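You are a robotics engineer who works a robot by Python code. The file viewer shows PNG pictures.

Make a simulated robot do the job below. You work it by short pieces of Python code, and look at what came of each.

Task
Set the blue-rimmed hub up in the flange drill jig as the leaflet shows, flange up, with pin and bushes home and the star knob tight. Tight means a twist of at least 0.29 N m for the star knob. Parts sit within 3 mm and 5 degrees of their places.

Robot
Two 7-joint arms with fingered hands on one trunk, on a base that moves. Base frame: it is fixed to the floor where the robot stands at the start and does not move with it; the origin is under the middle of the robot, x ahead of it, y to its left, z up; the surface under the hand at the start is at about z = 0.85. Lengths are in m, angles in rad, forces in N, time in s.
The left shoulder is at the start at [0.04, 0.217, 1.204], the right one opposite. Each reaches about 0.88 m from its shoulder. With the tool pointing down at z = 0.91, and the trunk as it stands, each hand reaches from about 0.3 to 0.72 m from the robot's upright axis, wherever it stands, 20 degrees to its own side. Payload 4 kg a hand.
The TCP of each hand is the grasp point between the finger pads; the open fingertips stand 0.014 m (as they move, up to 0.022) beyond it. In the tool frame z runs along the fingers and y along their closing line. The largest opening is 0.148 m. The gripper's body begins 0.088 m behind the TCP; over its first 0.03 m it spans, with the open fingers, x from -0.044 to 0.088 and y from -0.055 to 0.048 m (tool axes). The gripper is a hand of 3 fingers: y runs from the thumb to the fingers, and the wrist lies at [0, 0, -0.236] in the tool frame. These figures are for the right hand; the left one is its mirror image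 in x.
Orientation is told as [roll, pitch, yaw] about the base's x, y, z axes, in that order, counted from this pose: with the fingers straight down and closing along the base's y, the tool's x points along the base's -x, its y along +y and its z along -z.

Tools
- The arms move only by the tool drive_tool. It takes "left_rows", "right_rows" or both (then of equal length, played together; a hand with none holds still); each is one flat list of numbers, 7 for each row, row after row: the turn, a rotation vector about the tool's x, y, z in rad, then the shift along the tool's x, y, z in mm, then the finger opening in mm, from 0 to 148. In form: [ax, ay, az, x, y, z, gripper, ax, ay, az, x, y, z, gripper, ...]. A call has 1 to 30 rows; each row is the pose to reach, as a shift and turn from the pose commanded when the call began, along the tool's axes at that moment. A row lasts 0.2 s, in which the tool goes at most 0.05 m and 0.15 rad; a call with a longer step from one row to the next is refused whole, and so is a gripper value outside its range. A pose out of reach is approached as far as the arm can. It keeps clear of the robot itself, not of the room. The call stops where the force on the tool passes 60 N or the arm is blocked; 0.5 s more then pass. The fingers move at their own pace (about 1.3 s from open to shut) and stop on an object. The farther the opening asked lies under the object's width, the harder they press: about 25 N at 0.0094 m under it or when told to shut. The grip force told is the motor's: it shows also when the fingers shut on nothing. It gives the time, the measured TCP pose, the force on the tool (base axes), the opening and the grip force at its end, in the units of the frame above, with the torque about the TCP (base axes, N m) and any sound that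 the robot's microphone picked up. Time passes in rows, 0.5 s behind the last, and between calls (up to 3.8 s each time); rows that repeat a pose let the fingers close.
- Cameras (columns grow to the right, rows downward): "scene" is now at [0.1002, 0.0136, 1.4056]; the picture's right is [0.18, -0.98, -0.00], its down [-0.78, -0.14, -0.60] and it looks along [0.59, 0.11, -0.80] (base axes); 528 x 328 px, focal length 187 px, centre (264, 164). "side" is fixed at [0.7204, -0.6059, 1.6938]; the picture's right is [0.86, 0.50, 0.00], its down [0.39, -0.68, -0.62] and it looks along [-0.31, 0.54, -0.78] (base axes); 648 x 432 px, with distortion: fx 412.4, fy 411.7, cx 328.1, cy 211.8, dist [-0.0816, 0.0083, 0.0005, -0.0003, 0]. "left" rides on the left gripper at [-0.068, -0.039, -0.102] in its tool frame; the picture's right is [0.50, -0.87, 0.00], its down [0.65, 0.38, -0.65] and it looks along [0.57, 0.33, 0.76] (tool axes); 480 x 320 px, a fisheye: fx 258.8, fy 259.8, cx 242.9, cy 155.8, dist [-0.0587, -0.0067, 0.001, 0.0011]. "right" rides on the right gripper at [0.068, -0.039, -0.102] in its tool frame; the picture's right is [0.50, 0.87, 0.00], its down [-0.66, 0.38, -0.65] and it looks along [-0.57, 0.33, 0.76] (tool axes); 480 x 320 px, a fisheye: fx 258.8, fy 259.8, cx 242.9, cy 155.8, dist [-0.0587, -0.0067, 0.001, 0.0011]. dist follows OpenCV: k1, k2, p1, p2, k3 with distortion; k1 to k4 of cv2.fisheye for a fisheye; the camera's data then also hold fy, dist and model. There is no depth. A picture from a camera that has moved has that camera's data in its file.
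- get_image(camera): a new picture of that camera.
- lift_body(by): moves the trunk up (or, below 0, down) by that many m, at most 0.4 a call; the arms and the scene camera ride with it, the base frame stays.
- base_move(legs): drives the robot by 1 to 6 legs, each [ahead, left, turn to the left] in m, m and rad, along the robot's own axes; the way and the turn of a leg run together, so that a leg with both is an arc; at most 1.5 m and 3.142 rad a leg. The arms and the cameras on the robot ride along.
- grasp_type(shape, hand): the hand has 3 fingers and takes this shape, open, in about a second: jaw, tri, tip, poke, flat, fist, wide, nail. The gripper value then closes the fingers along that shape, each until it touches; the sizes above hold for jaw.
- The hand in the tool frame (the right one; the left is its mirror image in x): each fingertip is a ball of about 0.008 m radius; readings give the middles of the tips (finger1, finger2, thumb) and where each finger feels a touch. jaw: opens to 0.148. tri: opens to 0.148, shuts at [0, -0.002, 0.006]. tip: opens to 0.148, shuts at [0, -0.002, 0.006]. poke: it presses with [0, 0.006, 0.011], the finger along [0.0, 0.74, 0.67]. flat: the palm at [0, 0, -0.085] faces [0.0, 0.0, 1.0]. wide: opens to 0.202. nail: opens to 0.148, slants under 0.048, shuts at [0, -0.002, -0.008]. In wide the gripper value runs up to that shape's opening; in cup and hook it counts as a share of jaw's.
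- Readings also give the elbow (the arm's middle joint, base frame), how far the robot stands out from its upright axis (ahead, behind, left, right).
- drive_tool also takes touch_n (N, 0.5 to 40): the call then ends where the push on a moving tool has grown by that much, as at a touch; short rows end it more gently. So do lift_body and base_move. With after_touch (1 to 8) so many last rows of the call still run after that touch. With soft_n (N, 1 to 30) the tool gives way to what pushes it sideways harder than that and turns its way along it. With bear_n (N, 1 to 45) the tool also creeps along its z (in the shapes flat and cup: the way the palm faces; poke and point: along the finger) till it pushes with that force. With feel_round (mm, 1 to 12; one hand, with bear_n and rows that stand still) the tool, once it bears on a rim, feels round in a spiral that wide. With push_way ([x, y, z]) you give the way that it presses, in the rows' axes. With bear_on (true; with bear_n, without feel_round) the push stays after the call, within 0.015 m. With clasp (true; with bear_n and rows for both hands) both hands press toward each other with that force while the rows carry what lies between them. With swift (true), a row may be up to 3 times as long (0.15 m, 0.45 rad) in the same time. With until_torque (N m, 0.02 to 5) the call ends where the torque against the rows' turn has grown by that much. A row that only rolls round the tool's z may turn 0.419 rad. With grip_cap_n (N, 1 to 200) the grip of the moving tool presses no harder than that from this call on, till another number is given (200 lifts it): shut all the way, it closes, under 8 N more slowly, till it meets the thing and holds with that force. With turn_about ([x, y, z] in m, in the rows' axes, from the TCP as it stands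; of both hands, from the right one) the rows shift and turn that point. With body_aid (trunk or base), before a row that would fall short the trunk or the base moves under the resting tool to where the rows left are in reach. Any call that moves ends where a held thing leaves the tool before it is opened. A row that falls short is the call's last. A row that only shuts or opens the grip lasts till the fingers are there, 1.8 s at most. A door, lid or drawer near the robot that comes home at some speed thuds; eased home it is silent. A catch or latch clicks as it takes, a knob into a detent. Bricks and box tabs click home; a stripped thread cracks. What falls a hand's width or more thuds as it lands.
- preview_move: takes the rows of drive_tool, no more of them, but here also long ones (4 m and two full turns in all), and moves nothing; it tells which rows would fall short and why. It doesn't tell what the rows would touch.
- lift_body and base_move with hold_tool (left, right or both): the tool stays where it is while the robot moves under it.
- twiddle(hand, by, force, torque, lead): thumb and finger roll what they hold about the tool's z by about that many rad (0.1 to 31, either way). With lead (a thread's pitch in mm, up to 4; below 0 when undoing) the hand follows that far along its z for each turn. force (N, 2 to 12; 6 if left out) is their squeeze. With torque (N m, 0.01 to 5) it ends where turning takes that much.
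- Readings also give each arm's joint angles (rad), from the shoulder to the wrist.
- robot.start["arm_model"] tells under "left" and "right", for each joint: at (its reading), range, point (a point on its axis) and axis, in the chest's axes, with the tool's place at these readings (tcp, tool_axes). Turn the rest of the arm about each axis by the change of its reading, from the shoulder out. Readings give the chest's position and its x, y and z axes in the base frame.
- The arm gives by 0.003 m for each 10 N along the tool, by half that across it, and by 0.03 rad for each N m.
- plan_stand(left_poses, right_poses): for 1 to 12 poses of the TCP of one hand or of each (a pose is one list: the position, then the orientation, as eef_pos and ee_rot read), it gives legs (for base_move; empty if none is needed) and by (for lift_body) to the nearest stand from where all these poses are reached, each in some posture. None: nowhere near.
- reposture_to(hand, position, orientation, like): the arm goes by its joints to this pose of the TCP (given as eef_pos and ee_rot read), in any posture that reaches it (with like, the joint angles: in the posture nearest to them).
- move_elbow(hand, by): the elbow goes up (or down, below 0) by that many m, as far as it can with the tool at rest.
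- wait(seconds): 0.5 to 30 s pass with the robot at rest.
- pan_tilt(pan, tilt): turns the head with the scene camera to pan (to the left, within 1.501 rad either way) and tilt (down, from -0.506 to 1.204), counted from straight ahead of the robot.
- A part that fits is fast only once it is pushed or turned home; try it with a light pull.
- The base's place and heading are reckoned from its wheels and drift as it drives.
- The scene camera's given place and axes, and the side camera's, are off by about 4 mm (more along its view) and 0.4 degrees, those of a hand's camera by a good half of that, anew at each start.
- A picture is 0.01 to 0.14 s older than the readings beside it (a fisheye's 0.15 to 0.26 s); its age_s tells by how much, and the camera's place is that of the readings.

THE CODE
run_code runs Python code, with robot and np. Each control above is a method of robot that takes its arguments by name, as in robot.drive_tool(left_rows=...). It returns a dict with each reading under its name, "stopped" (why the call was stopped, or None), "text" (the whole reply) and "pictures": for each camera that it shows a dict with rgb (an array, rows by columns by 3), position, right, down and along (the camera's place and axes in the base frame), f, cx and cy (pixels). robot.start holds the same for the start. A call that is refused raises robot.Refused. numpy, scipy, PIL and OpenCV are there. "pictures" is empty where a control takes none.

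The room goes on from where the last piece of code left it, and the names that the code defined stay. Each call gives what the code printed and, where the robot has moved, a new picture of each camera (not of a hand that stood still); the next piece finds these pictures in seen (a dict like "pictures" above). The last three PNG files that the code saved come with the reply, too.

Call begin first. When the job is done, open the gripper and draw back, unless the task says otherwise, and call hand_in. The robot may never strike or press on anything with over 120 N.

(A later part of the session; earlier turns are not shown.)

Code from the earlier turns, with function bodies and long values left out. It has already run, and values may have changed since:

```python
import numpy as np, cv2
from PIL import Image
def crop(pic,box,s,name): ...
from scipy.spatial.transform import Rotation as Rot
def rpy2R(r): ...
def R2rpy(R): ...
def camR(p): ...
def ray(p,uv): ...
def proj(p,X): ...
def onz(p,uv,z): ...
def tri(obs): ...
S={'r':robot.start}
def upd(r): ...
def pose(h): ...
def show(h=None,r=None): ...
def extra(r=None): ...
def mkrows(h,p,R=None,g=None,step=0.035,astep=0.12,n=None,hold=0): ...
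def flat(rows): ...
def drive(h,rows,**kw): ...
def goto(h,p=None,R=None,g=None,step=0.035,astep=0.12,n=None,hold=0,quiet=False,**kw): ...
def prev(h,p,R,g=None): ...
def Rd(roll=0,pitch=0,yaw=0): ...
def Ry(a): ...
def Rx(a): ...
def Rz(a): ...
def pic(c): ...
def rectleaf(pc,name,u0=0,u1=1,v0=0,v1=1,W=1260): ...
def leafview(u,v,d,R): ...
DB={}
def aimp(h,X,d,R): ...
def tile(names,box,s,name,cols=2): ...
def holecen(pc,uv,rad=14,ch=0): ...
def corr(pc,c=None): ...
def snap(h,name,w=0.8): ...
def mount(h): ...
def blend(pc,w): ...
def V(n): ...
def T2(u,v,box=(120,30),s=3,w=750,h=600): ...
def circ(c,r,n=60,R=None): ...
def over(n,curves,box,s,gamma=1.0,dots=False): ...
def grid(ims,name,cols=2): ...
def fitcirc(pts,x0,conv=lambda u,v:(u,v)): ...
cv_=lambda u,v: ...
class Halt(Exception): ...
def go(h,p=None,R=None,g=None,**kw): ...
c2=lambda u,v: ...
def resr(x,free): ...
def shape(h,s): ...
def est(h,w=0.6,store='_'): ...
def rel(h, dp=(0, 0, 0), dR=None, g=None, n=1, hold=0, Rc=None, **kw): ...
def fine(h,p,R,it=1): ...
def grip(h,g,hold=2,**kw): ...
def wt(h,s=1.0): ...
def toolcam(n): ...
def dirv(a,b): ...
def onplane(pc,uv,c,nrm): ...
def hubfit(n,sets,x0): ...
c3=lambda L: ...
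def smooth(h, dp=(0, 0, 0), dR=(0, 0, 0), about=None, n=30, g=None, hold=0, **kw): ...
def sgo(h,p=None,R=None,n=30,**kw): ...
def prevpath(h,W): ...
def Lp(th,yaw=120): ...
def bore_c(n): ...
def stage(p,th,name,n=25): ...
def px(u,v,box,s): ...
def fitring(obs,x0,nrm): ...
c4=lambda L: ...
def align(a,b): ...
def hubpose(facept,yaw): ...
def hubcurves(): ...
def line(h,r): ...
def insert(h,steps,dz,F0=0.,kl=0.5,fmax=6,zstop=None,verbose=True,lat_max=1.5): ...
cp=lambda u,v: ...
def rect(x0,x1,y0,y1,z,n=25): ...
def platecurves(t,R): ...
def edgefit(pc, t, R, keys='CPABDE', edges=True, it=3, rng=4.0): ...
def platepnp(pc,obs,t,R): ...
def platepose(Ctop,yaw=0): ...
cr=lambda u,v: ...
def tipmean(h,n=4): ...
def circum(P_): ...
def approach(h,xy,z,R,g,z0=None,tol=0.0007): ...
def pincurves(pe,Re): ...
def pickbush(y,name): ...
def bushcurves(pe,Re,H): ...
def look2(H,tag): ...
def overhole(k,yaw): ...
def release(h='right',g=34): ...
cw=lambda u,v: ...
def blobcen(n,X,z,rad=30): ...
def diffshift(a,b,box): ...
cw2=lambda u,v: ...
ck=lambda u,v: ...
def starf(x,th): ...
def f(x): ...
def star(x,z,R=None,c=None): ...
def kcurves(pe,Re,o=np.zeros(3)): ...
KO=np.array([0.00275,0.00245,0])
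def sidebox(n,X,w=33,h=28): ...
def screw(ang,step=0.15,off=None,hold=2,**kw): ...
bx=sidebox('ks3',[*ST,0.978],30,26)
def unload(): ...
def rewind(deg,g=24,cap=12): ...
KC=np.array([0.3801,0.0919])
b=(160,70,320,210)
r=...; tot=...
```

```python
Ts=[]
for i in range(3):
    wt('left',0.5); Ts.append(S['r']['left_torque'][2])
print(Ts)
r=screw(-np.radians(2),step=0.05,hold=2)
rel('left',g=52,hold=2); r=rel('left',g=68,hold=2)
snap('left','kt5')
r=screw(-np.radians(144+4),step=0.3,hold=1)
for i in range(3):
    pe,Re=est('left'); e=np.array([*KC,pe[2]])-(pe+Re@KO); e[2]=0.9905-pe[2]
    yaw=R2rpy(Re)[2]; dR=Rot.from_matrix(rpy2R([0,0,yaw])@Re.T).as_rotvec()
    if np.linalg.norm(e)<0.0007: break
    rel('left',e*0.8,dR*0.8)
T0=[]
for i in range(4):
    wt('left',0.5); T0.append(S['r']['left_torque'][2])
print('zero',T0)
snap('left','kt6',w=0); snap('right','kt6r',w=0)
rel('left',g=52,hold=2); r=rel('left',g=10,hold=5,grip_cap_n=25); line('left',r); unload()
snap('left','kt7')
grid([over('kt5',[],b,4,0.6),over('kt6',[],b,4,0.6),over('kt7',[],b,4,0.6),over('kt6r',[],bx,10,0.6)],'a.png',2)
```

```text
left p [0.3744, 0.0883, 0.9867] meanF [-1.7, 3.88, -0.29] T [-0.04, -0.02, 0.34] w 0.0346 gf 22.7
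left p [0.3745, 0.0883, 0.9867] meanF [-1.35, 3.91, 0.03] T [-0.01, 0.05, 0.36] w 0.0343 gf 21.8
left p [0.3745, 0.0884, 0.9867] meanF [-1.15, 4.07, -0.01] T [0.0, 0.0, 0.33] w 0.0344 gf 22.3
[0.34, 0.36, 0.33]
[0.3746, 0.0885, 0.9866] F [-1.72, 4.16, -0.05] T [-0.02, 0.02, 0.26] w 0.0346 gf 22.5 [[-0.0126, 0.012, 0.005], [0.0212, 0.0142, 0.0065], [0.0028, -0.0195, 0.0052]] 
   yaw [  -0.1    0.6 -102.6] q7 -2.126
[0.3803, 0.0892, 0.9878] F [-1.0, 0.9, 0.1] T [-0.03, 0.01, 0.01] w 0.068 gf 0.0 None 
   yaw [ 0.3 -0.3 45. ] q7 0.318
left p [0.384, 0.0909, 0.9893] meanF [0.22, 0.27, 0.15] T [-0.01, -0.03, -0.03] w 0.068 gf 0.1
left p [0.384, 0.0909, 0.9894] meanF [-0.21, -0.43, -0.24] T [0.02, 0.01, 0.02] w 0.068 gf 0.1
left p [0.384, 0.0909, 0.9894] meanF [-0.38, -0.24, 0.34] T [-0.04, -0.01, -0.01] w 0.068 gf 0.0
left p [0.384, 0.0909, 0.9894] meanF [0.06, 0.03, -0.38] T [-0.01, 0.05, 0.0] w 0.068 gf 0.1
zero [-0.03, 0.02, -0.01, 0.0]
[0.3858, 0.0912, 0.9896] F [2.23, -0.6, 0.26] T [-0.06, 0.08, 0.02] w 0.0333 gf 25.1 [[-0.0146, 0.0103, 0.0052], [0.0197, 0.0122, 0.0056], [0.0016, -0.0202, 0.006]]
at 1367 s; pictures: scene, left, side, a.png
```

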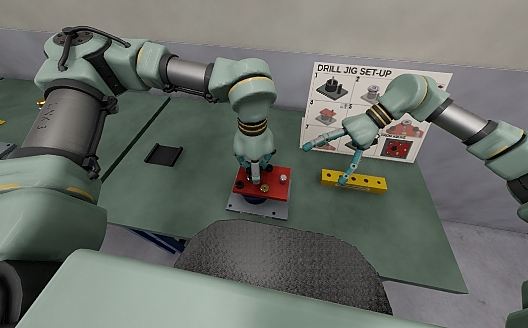

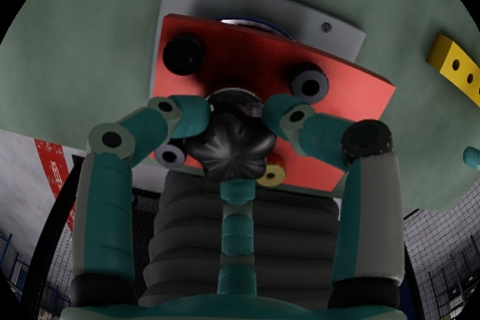

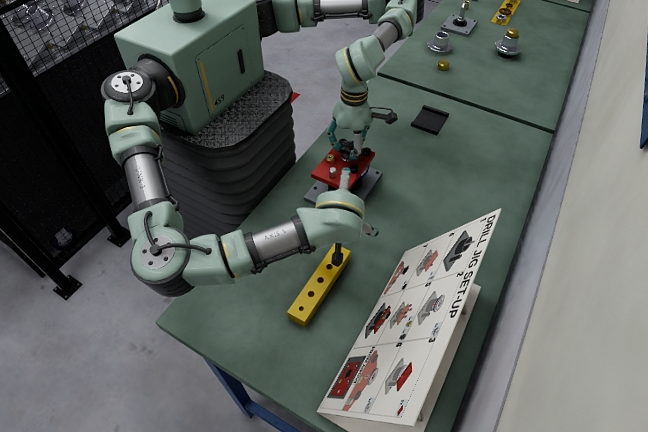

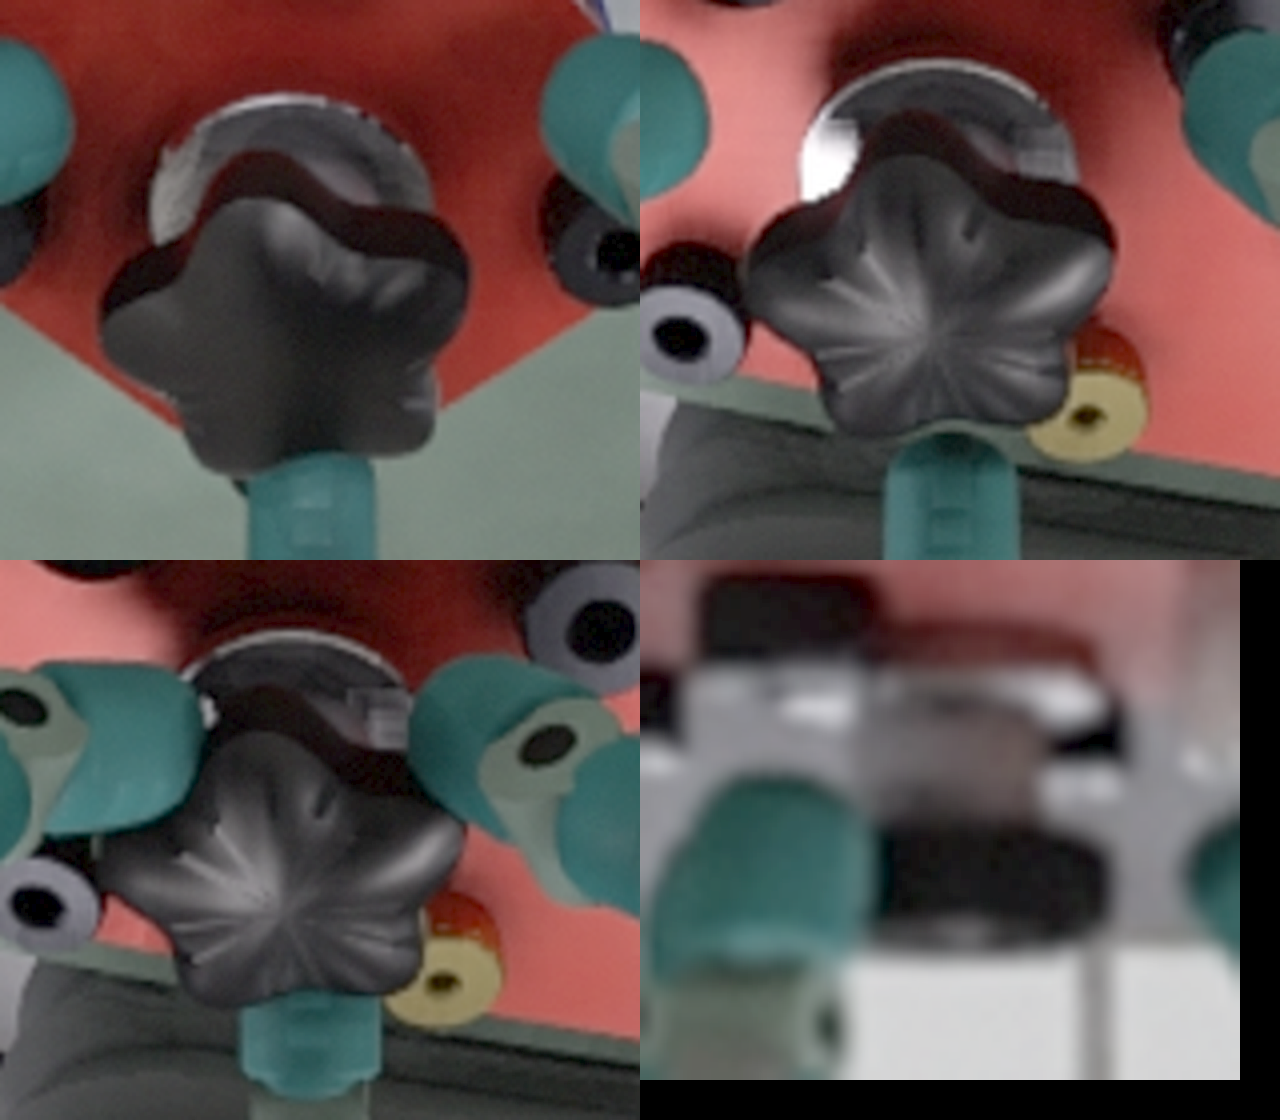

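```python
def tq(n=3):
    T=[]
    for i in range(n):
        r=upd(robot.wait(seconds=0.5)); p,R=pose('left')
        F=np.array(r['left_mean force']); arm=R@np.array(KO)
        T.append(r['left_torque'][2]-np.cross(arm,F)[2])
    return float(np.mean(T))
log=[]
for k in range(10):
    r=screw(np.radians(5),step=0.03,hold=2,until_torque=0.3)
    t=tq(2); log.append((5*(k+1),round(t,3))); print(log[-1])
    if t>0.46 or r['stopped']: break
    if len(log)>2 and t<log[-2][1]-0.12: break
print('T',tq(4))
snap('left','kt8')
grid([over('kt7',[],b,4,0.6),over('kt8',[],b,4,0.6)],'a.png',2)
```

```text
[0.3883, 0.091, 0.9902] F [1.7, 1.22, -3.72] T [-0.02, 0.03, 0.03] w 0.0336 gf 24.9 [[-0.0128, 0.0131, 0.0048], [0.0208, 0.0104, 0.0059], [0.0023, -0.0195, 0.0049]] 
   yaw [ 0.1  0.1 40.2] q7 0.218
(5, 0.075)
[0.3866, 0.0901, 0.9889] F [2.79, 0.17, -3.78] T [-0.01, 0.0, 0.24] w 0.0337 gf 25.1 [[-0.0126, 0.0126, 0.006], [0.0207, 0.011, 0.0059], [0.0001, -0.0194, 0.0065]] 
   yaw [-0.2  0.  35.6] q7 0.147
(10, 0.319)
[0.3859, 0.0888, 0.9889] F [0.02, -0.81, -3.63] T [0.0, -0.05, 0.35] w 0.0335 gf 24.9 [[-0.0146, 0.0117, 0.0062], [0.0211, 0.0122, 0.0061], [-0.0006, -0.0191, 0.0056]] 
   yaw [ 0.   0.1 30.8] q7 0.065
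(15, 0.377)
[0.3856, 0.0883, 0.9889] F [-1.98, -2.06, -3.95] T [0.0, -0.05, 0.43] w 0.0335 gf 25.0 [[-0.0145, 0.0103, 0.0056], [0.0194, 0.0122, 0.0061], [0.0001, -0.0189, 0.0064]] 
   yaw [ 0.   0.3 26.1] q7 -0.014
(20, 0.435)
[0.3861, 0.088, 0.9909] F [-3.38, -3.08, -3.61] T [-0.09, -0.07, 0.44] w 0.0334 gf 24.9 [[-0.015, 0.0101, 0.0065], [0.0199, 0.0136, 0.0057], [0.0012, -0.0191, 0.0062]] 
   yaw [ 0.1 -0.1 20.7] q7 -0.094
(25, 0.375)
[0.3856, 0.0875, 0.9909] F [-4.12, -2.46, -2.79] T [0.03, -0.08, 0.32] w 0.0334 gf 25.0 [[-0.0149, 0.0103, 0.0055], [0.0196, 0.0128, 0.0057], [0.0008, -0.0195, 0.0058]] 
   yaw [-0.4  0.1 15.6] q7 -0.18
(30, 0.26)
[0.3853, 0.086, 0.9892] F [-3.62, -2.63, -3.88] T [0.03, -0.13, 0.22] w 0.0341 gf 24.8 [[-0.0139, 0.0107, 0.0059], [0.0202, 0.0126, 0.0059], [0.0008, -0.0191, 0.0044]] 
   yaw [-0.1  0.2 10.9] q7 -0.262
(35, 0.22)
[0.3853, 0.0857, 0.9893] F [-5.76, -2.52, -3.61] T [-0.02, -0.08, 0.28] w 0.0341 gf 24.7 [[-0.0141, 0.0114, 0.0063], [0.0212, 0.0108, 0.0061], [0.0005, -0.0194, 0.0051]] 
   yaw [0.  0.  5.6] q7 -0.347
(40, 0.287)
[0.3834, 0.0869, 0.9894] F [-6.47, -2.76, -3.34] T [-0.08, -0.08, 0.37] w 0.034 gf 24.9 [[-0.0145, 0.0105, 0.0063], [0.0202, 0.0119, 0.0062], [0.0001, -0.0188, 0.0053]] 
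   yaw [0.1 0.3 0.7] q7 -0.435
(45, 0.311)
[0.3827, 0.0868, 0.9887] F [-5.94, -2.68, -3.17] T [-0.05, -0.06, 0.33] w 0.034 gf 25.4 [[-0.0153, 0.0107, 0.006], [0.02, 0.0117, 0.0052], [-0.0003, -0.0192, 0.0049]] 
   yaw [-0.1  0.2 -4. ] q7 -0.508
(50, 0.312)
T 0.29577020691774014
at 1397 s; pictures: scene, left, side, a.png
```

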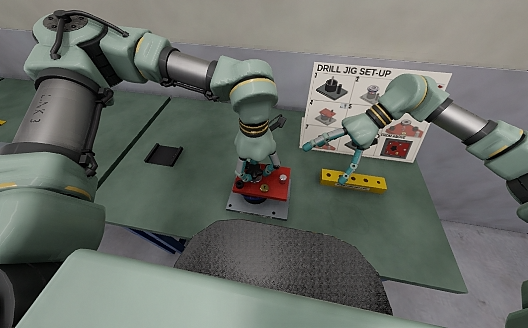

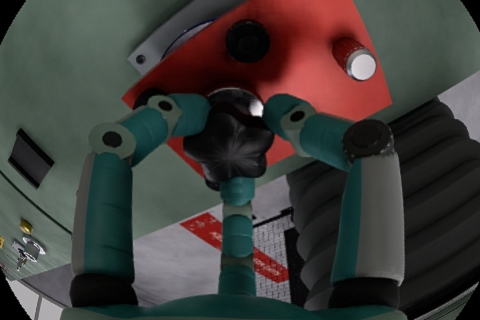

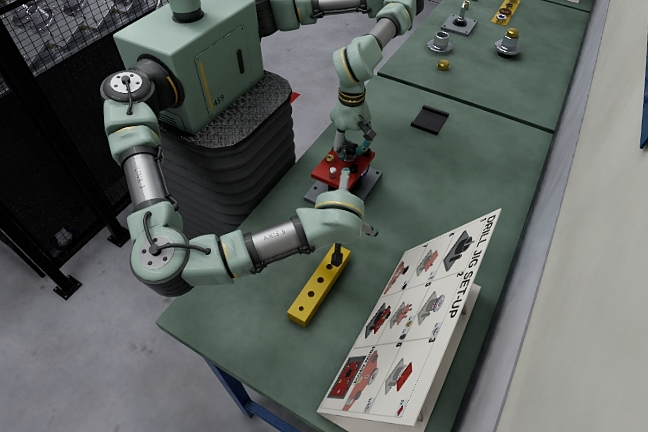

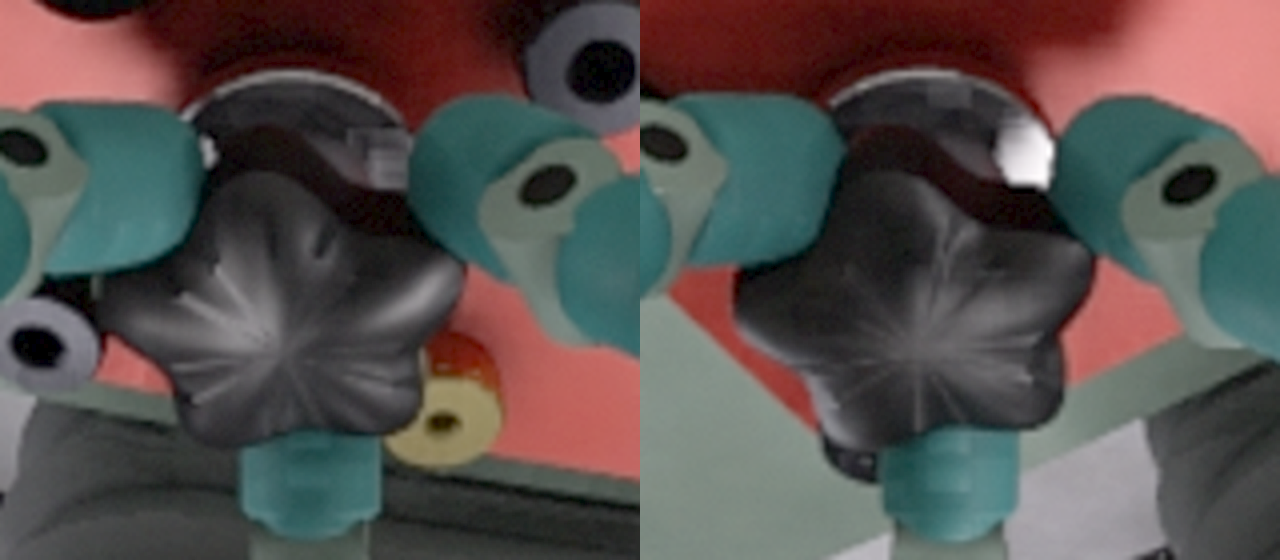

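```python
print(S['r']['text'])
snap('right','kt8r',w=0)
B=(130,70,370,230)
a=over('kt6r',[],B,4,0.7); c=over('kt8r',[],B,4,0.7); a0=over('kt0r',[],B,4,0.7)
d=np.clip(128+2*(c.astype(int)-a.astype(int)),0,255).astype(np.uint8)
grid([a0,a,c,d],'a.png',2)
```

```text
time_s: 1397.2
left_eef_pos: [0.3825, 0.0868, 0.9887]
left_ee_rot: [-0.001, 0.004, -0.074]
left_ft_force: [-5.8, -2.0, -3.1]
left_mean force: [-6.29, -2.78, -2.91]
left_torque: [-0.05, -0.05, 0.29]
left_width: 0.0339
left_gripper_force: 25.1
left_shape: tri
left_fingertips: [[-0.02, 0.0111, 0.005], [0.0235, 0.0142, 0.0063], [0.0003, -0.0239, 0.0056]]
left_touch: [[-0.0153, 0.0098, 0.0061], [0.0197, 0.0122, 0.0062], [0.0012, -0.0193, 0.0046]]
left_joint angles: [1.785, 0.494, -1.751, 2.162, -1.962, 1.679, -0.511]
left_elbow: [0.3689, 0.3638, 1.2675]
right_eef_pos: [0.4654, -0.095, 0.9884]
right_ee_rot: [0.422, -0.619, 1.333]
right_ft_force: [-0.4, -0.1, 0.7]
right_mean force: [-0.09, -0.09, 0.03]
right_torque: [-0.01, 0.0, -0.01]
right_width: 0.147
right_gripper_force: 0.0
right_shape: tri
right_fingertips: [[0.071, 0.0411, 0.0058], [-0.0716, 0.0409, 0.0058], [-0.0001, -0.082, 0.0063]]
right_joint angles: [1.339, 0.717, -1.323, 1.641, -1.562, 1.602, 0.473]
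right_elbow: [0.33, -0.4361, 1.1429]
trunk travel left (down, up): [-0.375, 0.131]
robot x, y, heading: [-0.0022, 0.0025, -0.0]
stands out: [0.582, 0.276, 0.428, 0.511]
chest position: [0.0051, -0.0005, 1.203]
chest axes: [[1.0, 0.0, -0.0042], [0.0, 1.0, 0.0008], [0.0042, -0.0008, 1.0]]
head pan, tilt: [0.182, 0.918]
stops so far: 1
at 1397 s; pictures: a.png
```

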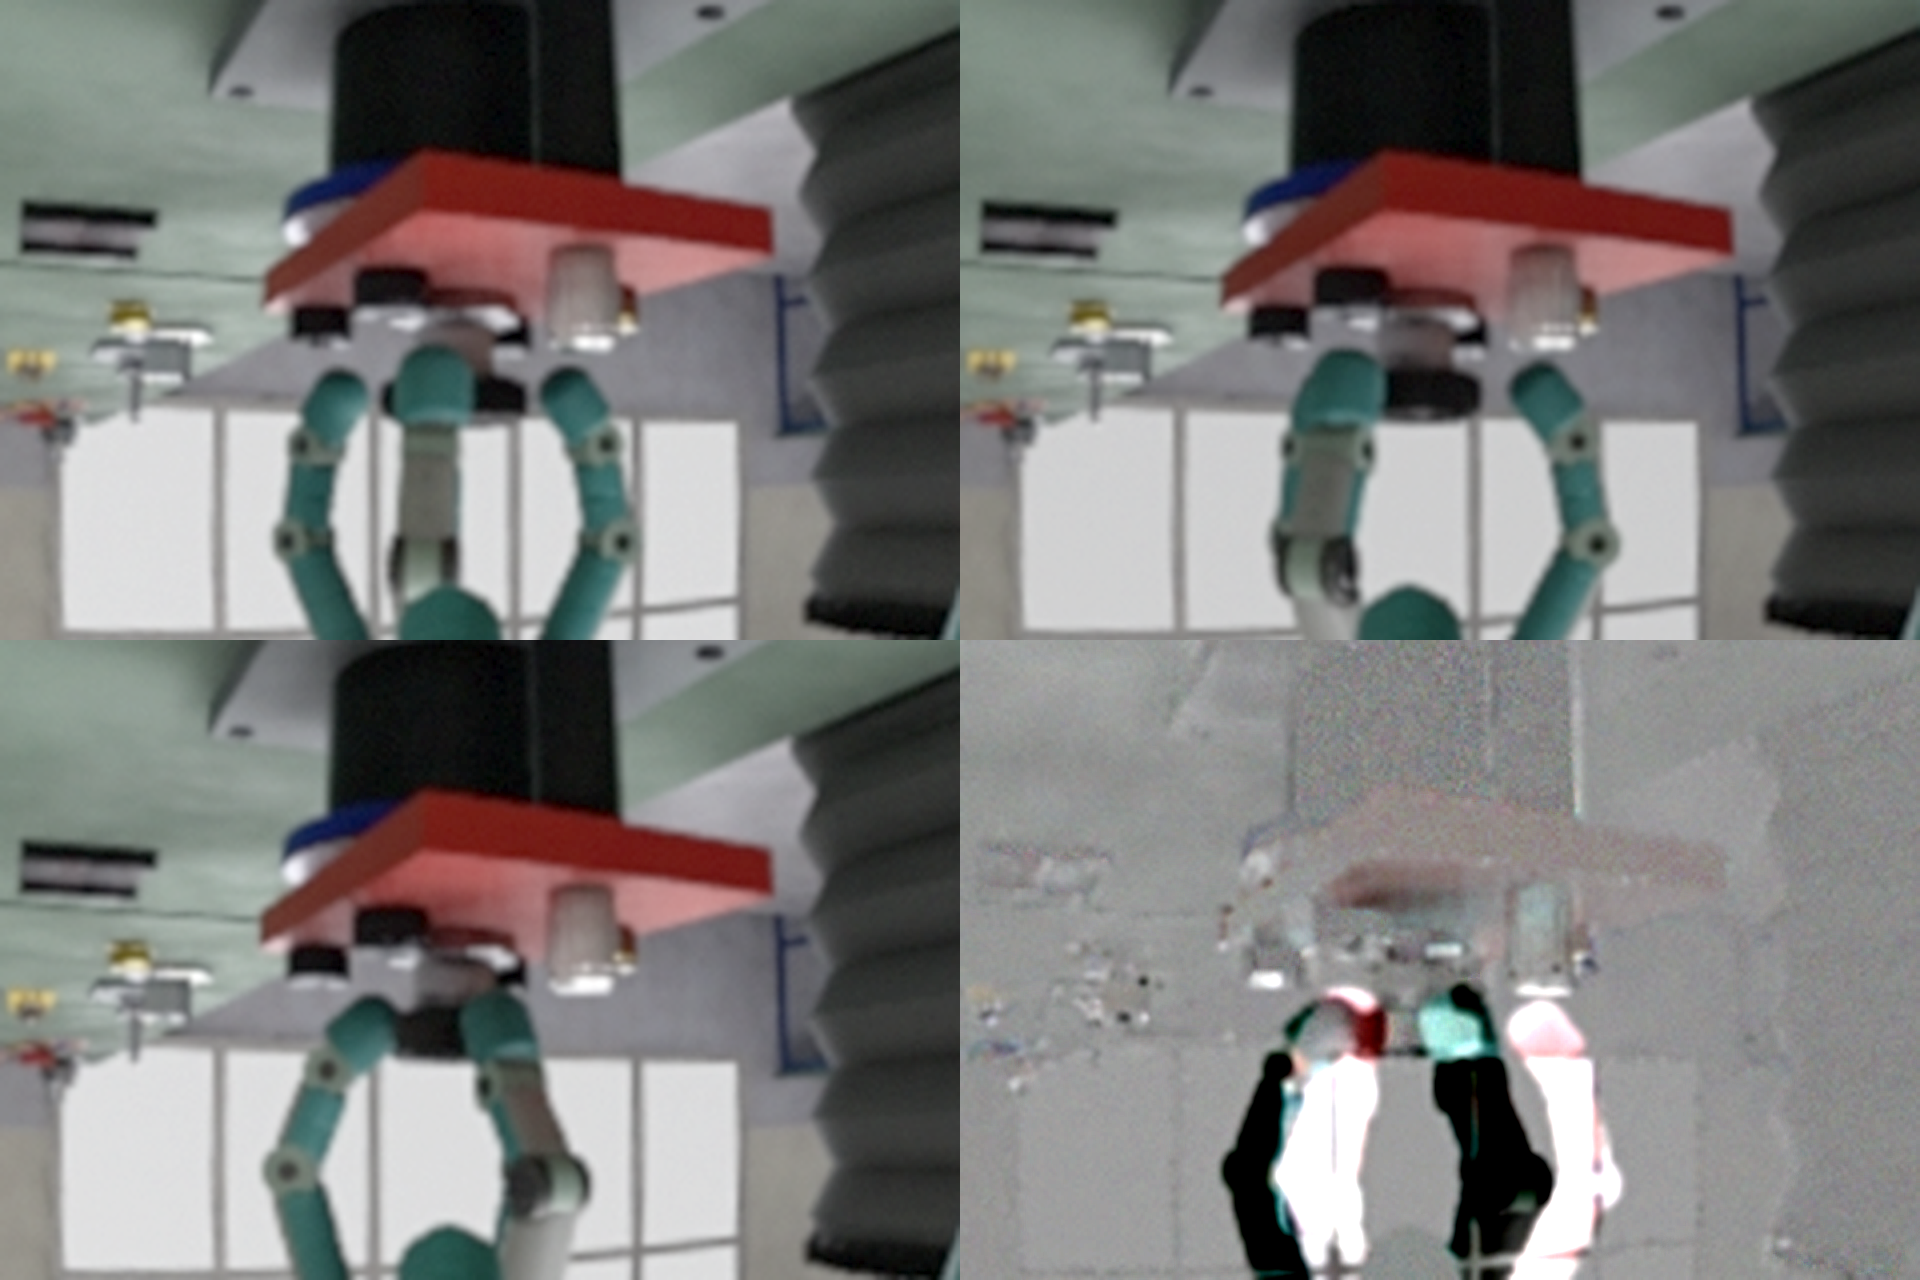

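```python
KNOWN=set(l.split(':')[0] for l in S['r']['text'].split('\n'))
_upd=upd
def upd(r):
    if 'left_eef_pos' in r: S['r']=r
    for l in r.get('text','').split('\n'):
        if l.split(':')[0] not in KNOWN and 'touch' not in l.split(':')[0]: print('  ||',l)
    return r
unload(); print('after unload',tq(3),S['r']['left_mean force'])
for k in range(8):
    r=screw(np.radians(5),step=0.03,hold=2,until_torque=0.3)
    t=tq(3); log.append((log[-1][0]+5,round(t,3))); print(log[-1])
    if t>0.48 or r['stopped']: break
    if np.abs(S['r']['left_mean force']).max()>3: unload()
snap('left','kt9')
grid([over('kt8',[],b,4,0.6),over('kt9',[],b,4,0.6)],'a.png',2)
```

```text
|| left joints allow a turn about the tool's z of: [2.443, -4.189]
  || left joints allow a turn about the tool's z of: [2.443, -4.189]
  || left joints allow a turn about the tool's z of: [2.443, -4.189]
after unload 0.06430993434496805 [0.49, -0.34, -0.45]
  || left joints allow a turn about the tool's z of: [2.443, -4.189]
[0.3818, 0.0851, 0.9894] F [2.97, -1.24, -0.66] T [-0.05, -0.05, 0.27] w 0.0344 gf 25.0 [[-0.0146, 0.0125, 0.0066], [0.0206, 0.0109, 0.0056], [0.0001, -0.0186, 0.0047]] 
   yaw [-0.3 -0.2 -9.5] q7 -0.578
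(55, 0.272)
  || left joints allow a turn about the tool's z of: [2.269, -4.363]
[0.3819, 0.0854, 0.9893] F [1.99, -2.73, -0.51] T [-0.08, -0.06, 0.43] w 0.0344 gf 25.0 [[-0.0146, 0.0114, 0.0054], [0.0196, 0.0121, 0.0044], [-0.0001, -0.02, 0.005]] 
   yaw [ -0.5  -0.2 -14. ] q7 -0.653
(60, 0.332)
  || left joints allow a turn about the tool's z of: [2.269, -4.363]
[0.3814, 0.0853, 0.9893] F [-1.58, -1.41, -0.11] T [-0.05, -0.04, 0.4] w 0.0344 gf 24.9 [[-0.0138, 0.0107, 0.0055], [0.0205, 0.0121, 0.0044], [-0.0005, -0.0188, 0.0051]] 
   yaw [ -0.3  -0.2 -19.1] q7 -0.74
(65, 0.37)
  || left joints allow a turn about the tool's z of: [2.269, -4.538]
  || stopped in row 5 (left hand): the torque grew by the amount asked; the commanded pose is now the measured one
[0.3806, 0.0856, 0.9884] F [-1.24, -1.16, -0.47] T [-0.03, -0.03, 0.57] w 0.0345 gf 24.9 [[-0.0145, 0.0109, 0.005], [0.0194, 0.0125, 0.005], [0.0001, -0.0186, 0.0052]] stopped in row 5 (left hand): the torque
   yaw [ -0.5  -0.2 -22.6] q7 -0.801
  | stopped in row 5 (left hand): the torque grew by the amount asked; the commanded pose is now the measured one
(70, 0.6)
at 1419 s; pictures: scene, left, side, a.png
```

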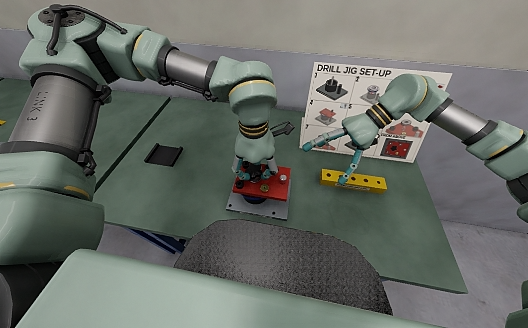

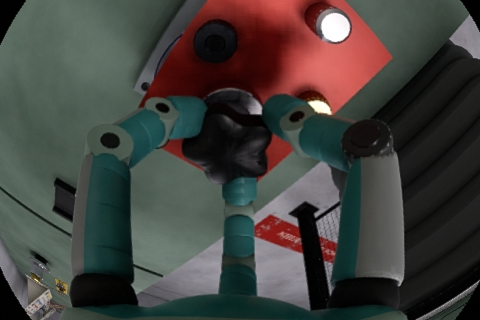

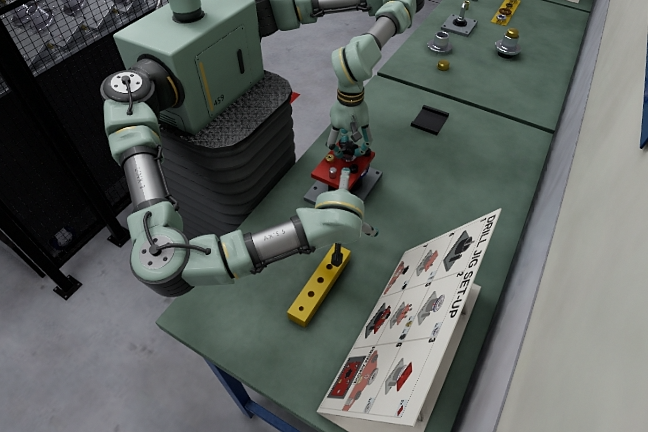

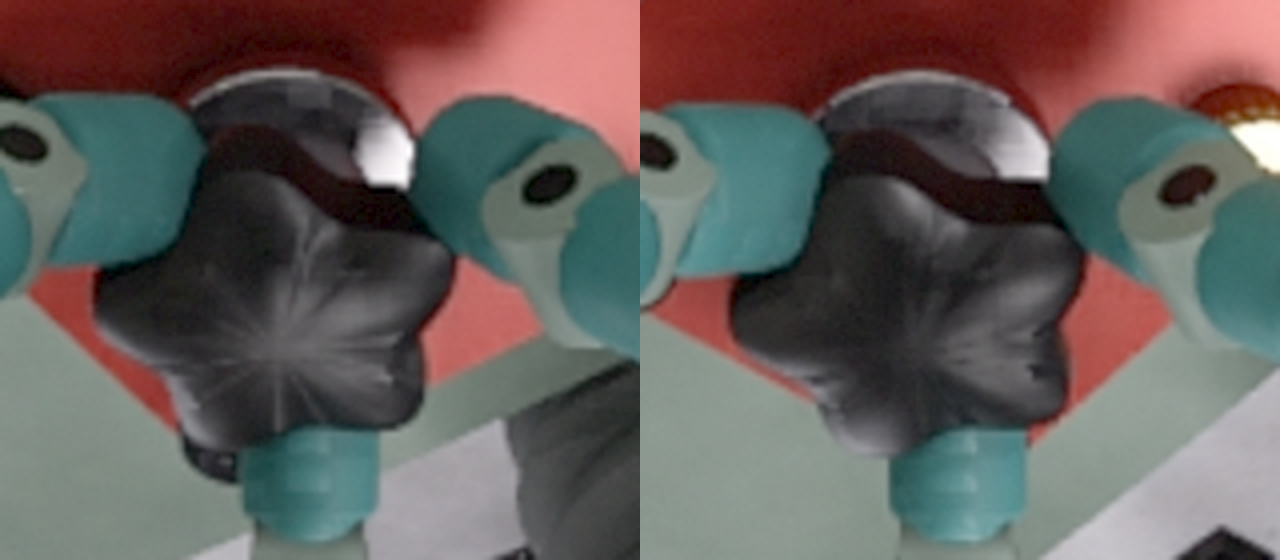

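```python
KNOWN.add("left joints allow a turn about the tool's z of")
print('now',tq(4))
for k in range(5):
    r=screw(np.radians(2),step=0.02,hold=2)
    t=tq(3); log.append((log[-1][0]+2,round(t,3))); print(log[-1])
    if t>0.74 or r['stopped']: break
snap('left','kt10')
grid([over('kt9',[],b,4,0.6),over('kt10',[],b,4,0.6)],'a.png',2)
```

```text
now 0.681786181727003
[0.3804, 0.0855, 0.9884] F [-1.59, -1.75, 0.13] T [-0.08, -0.03, 0.95] w 0.0349 gf 25.5 [[-0.0158, 0.0095, 0.0053], [0.0201, 0.0111, 0.0049], [0.0002, -0.0173, 0.005]] 
   yaw [ -0.4  -0.1 -23.8] q7 -0.824
(72, 0.968)
at 1425 s; pictures: scene, side, a.png
```

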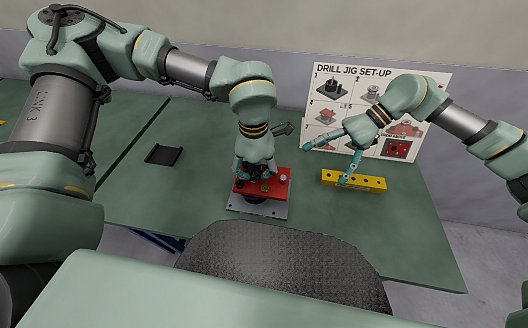

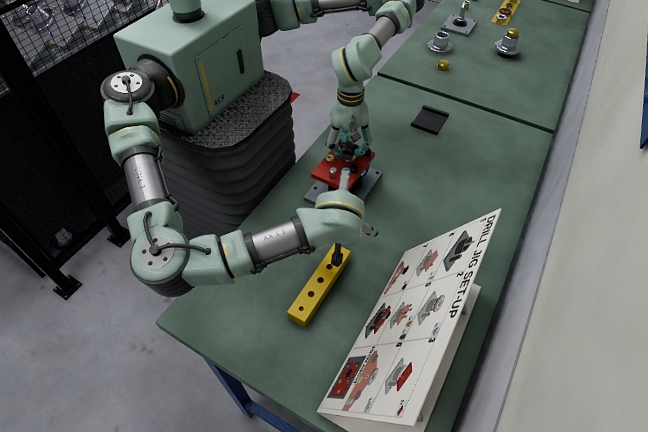

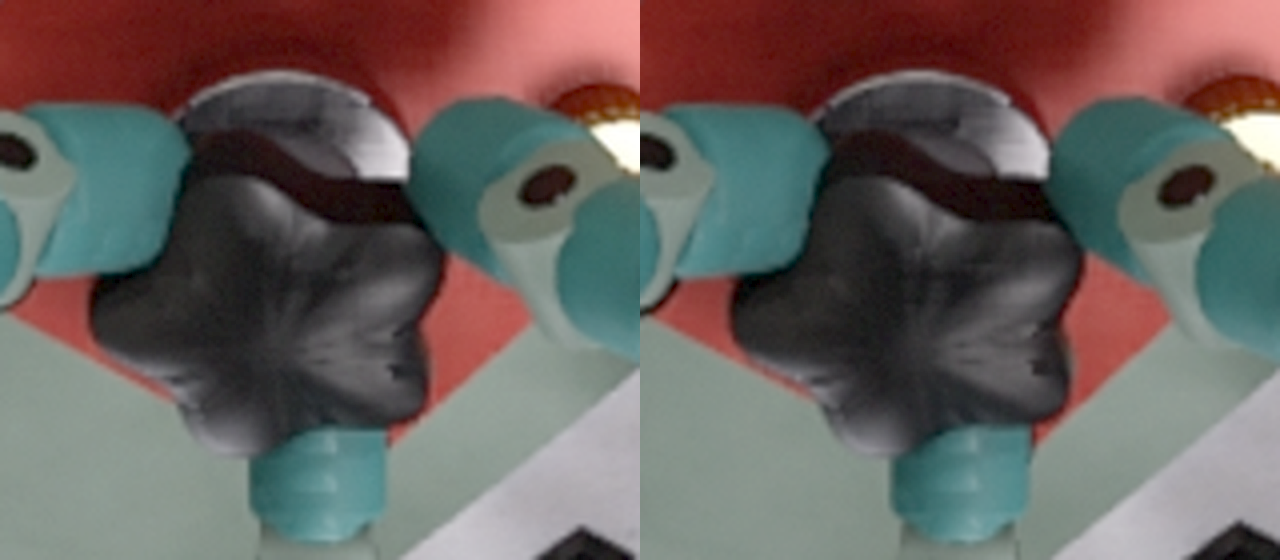

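```python
r=screw(-np.radians(2.5),step=0.03,hold=1)
rel('left',g=52,hold=3); r=rel('left',g=68,hold=2); line('left',r)
snap('left','kt11')
r=rel('left',[0,0,0.07],n=7,hold=1); line('left',r)
snap('left','kt12'); snap('right','kt12r',w=0)
grid([over('kt10',[],b,4,0.6),over('kt11',[],b,4,0.6),over('kt12',[],(140,60,340,220),4,0.7),over('kt12r',[],B,4,0.7)],'a.png',2)
```

```text
[0.38, 0.0856, 0.9882] F [-2.6, -2.0, 0.0] T [0.0, -0.07, 0.8] w 0.0351 gf 25.2 [[-0.016, 0.0097, 0.0053], [0.0194, 0.0131, 0.0051], [0.0, -0.0176, 0.0048]] 
   yaw [ -0.4   0.  -21.7] q7 -0.787
[0.3812, 0.0853, 0.9871] F [-0.17, -0.14, -0.16] T [-0.01, -0.01, -0.03] w 0.0681 gf 0.1 None 
[0.3806, 0.0858, 1.0587] F [0.2, 0.1, -0.4] T [-0.04, -0.02, 0.02] w 0.0681 gf 0.1 None 
at 1434 s; pictures: scene, left, side, a.png
```

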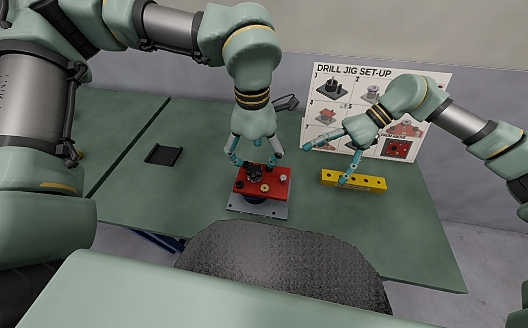

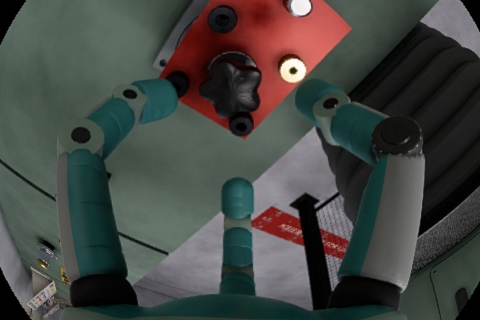

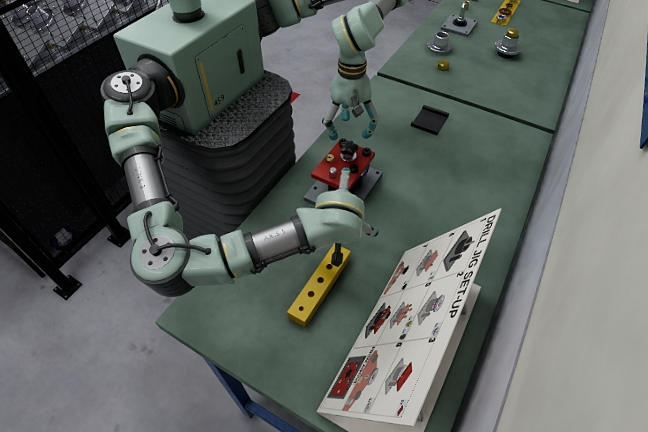

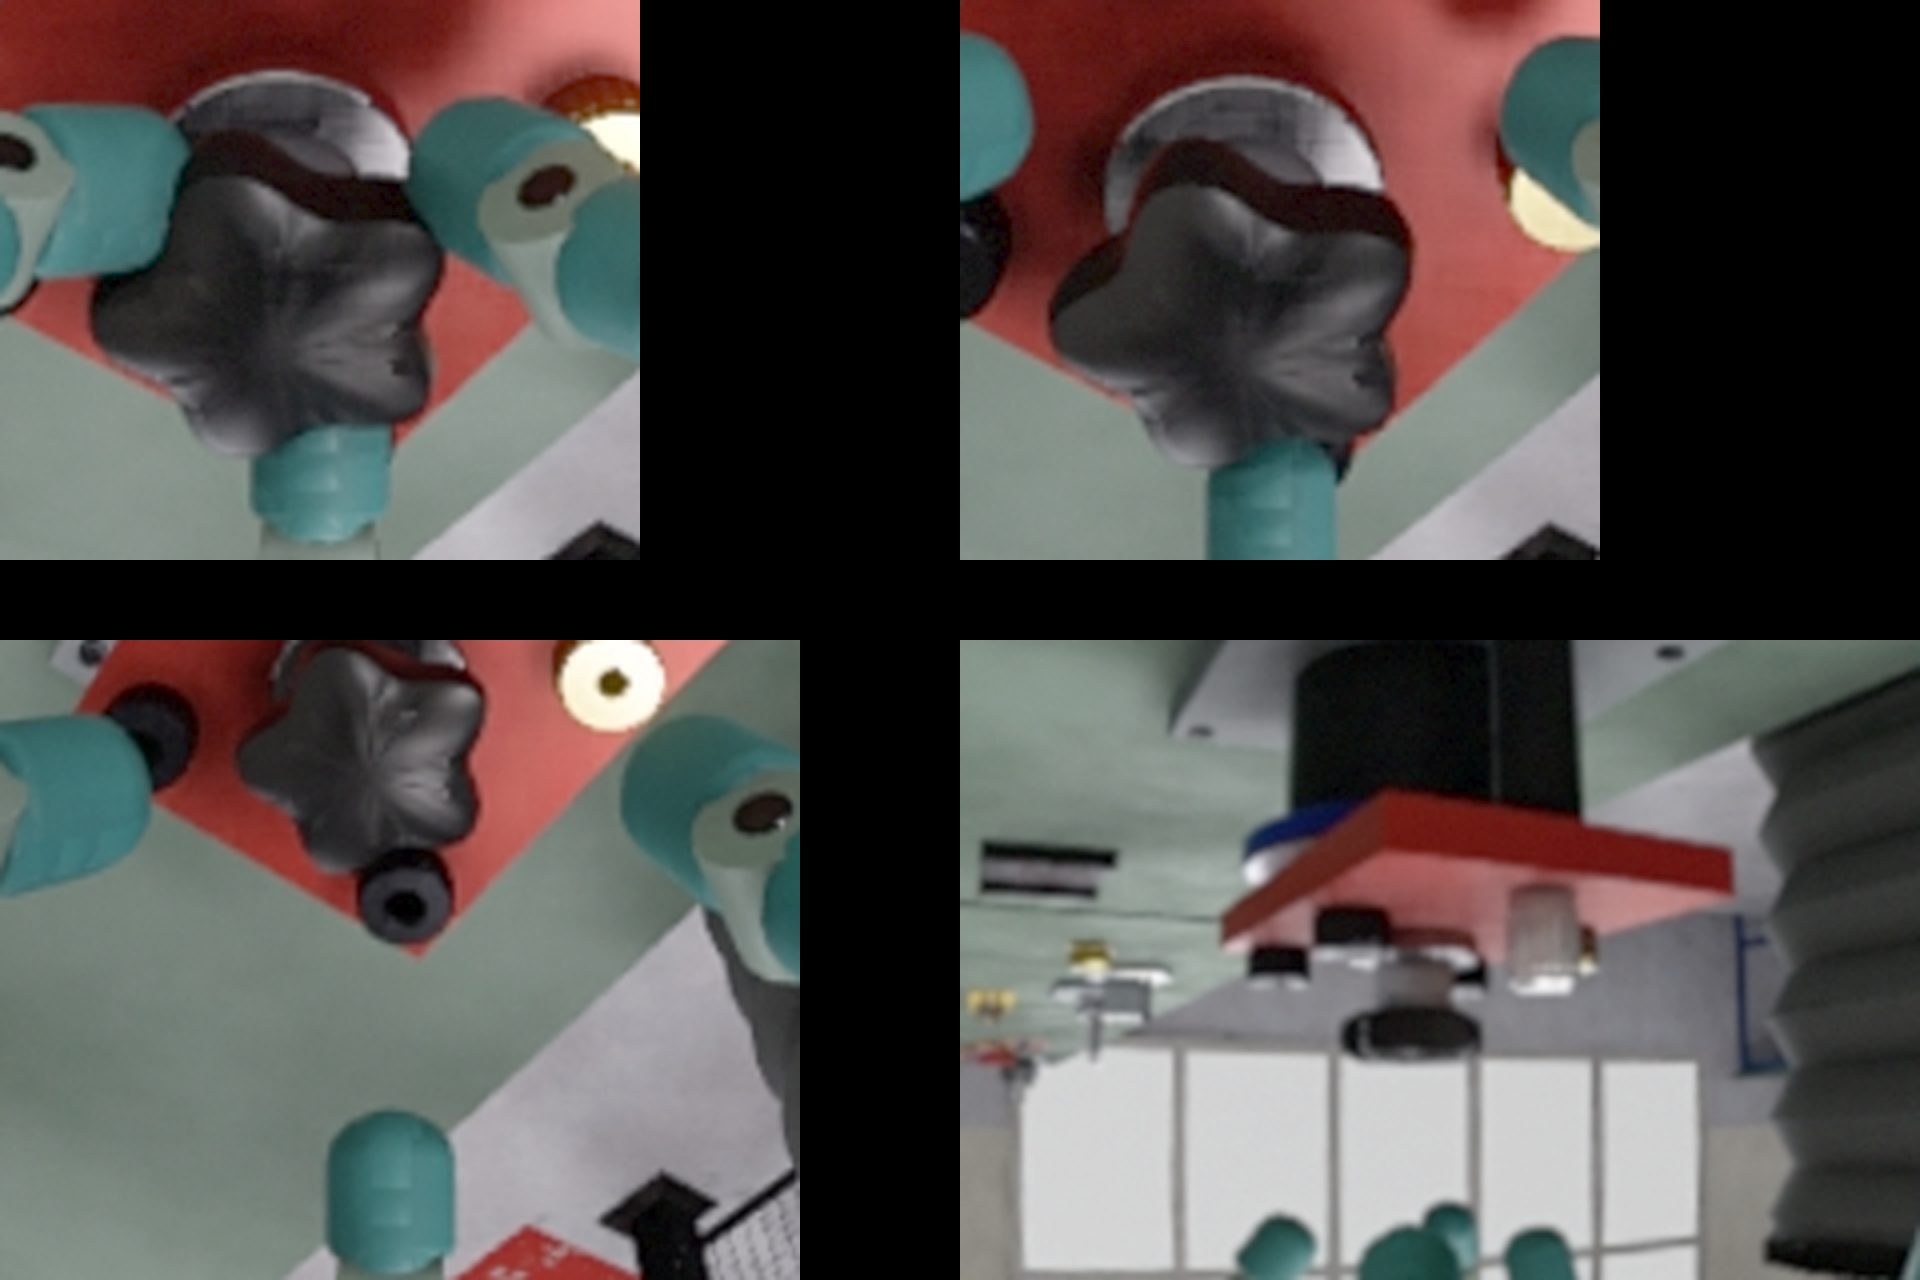

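```python
p,R=pose('left')
go('left',[0.42,0.085,1.075],Rd(yaw=0)); go('left',g=148)
snap('left','fin0')
r=rel('right',[-0.01,0,0.07],n=7); line('right',r)
r=rel('right',[-0.04,-0.10,0.03],n=8,hold=1); line('right',r)
go('left',[0.46,0.30,1.09],Rd(yaw=0)); line('left',S['r'])
upd(robot.wait(seconds=2))
print(S['r']['left_elbow'],S['r']['right_elbow'],S['r']['stops so far'])
DB['finS']=dict(pic('side'),cam='side'); DB['finC']=dict(pic('scene'),cam='scene')
def crop(pc,box,s,g=0.75):
    im=Image.fromarray(np.asarray(pc['rgb'])).crop(box); im=np.array(im.resize((im.width*s,im.height*s),Image.LANCZOS)); return (255*(im/255.)**g).astype(np.uint8)
grid([crop(DB['fin0'],(100,0,400,200),3),crop(DB['finS'],(290,125,400,215),7),crop(DB['finC'],(210,150,320,230),7),crop(DB['finC'],(295,55,460,175),5,1.0)],'a.png',2)
```

```text
|| right joints allow a turn about the tool's z of: [2.443, -3.491]
[0.453, -0.0946, 1.0596] F [-0.1, -0.3, 0.6] T [0.01, 0.0, 0.0] w 0.147 gf 0.1 None 
  || right joints allow a turn about the tool's z of: [2.618, -3.316]
[0.4149, -0.1948, 1.0896] F [-0.4, 0.0, -0.2] T [-0.03, -0.01, -0.01] w 0.147 gf 0.2 None 
[0.4601, 0.3025, 1.0892] F [0.0, -0.1, 0.5] T [0.0, -0.01, 0.01] w 0.1473 gf 0.1 None 
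[0.2529, 0.4938, 1.3196] [0.2629, -0.5089, 1.1977] 1
at 1445 s; pictures: scene, right, left, side, a.png
```

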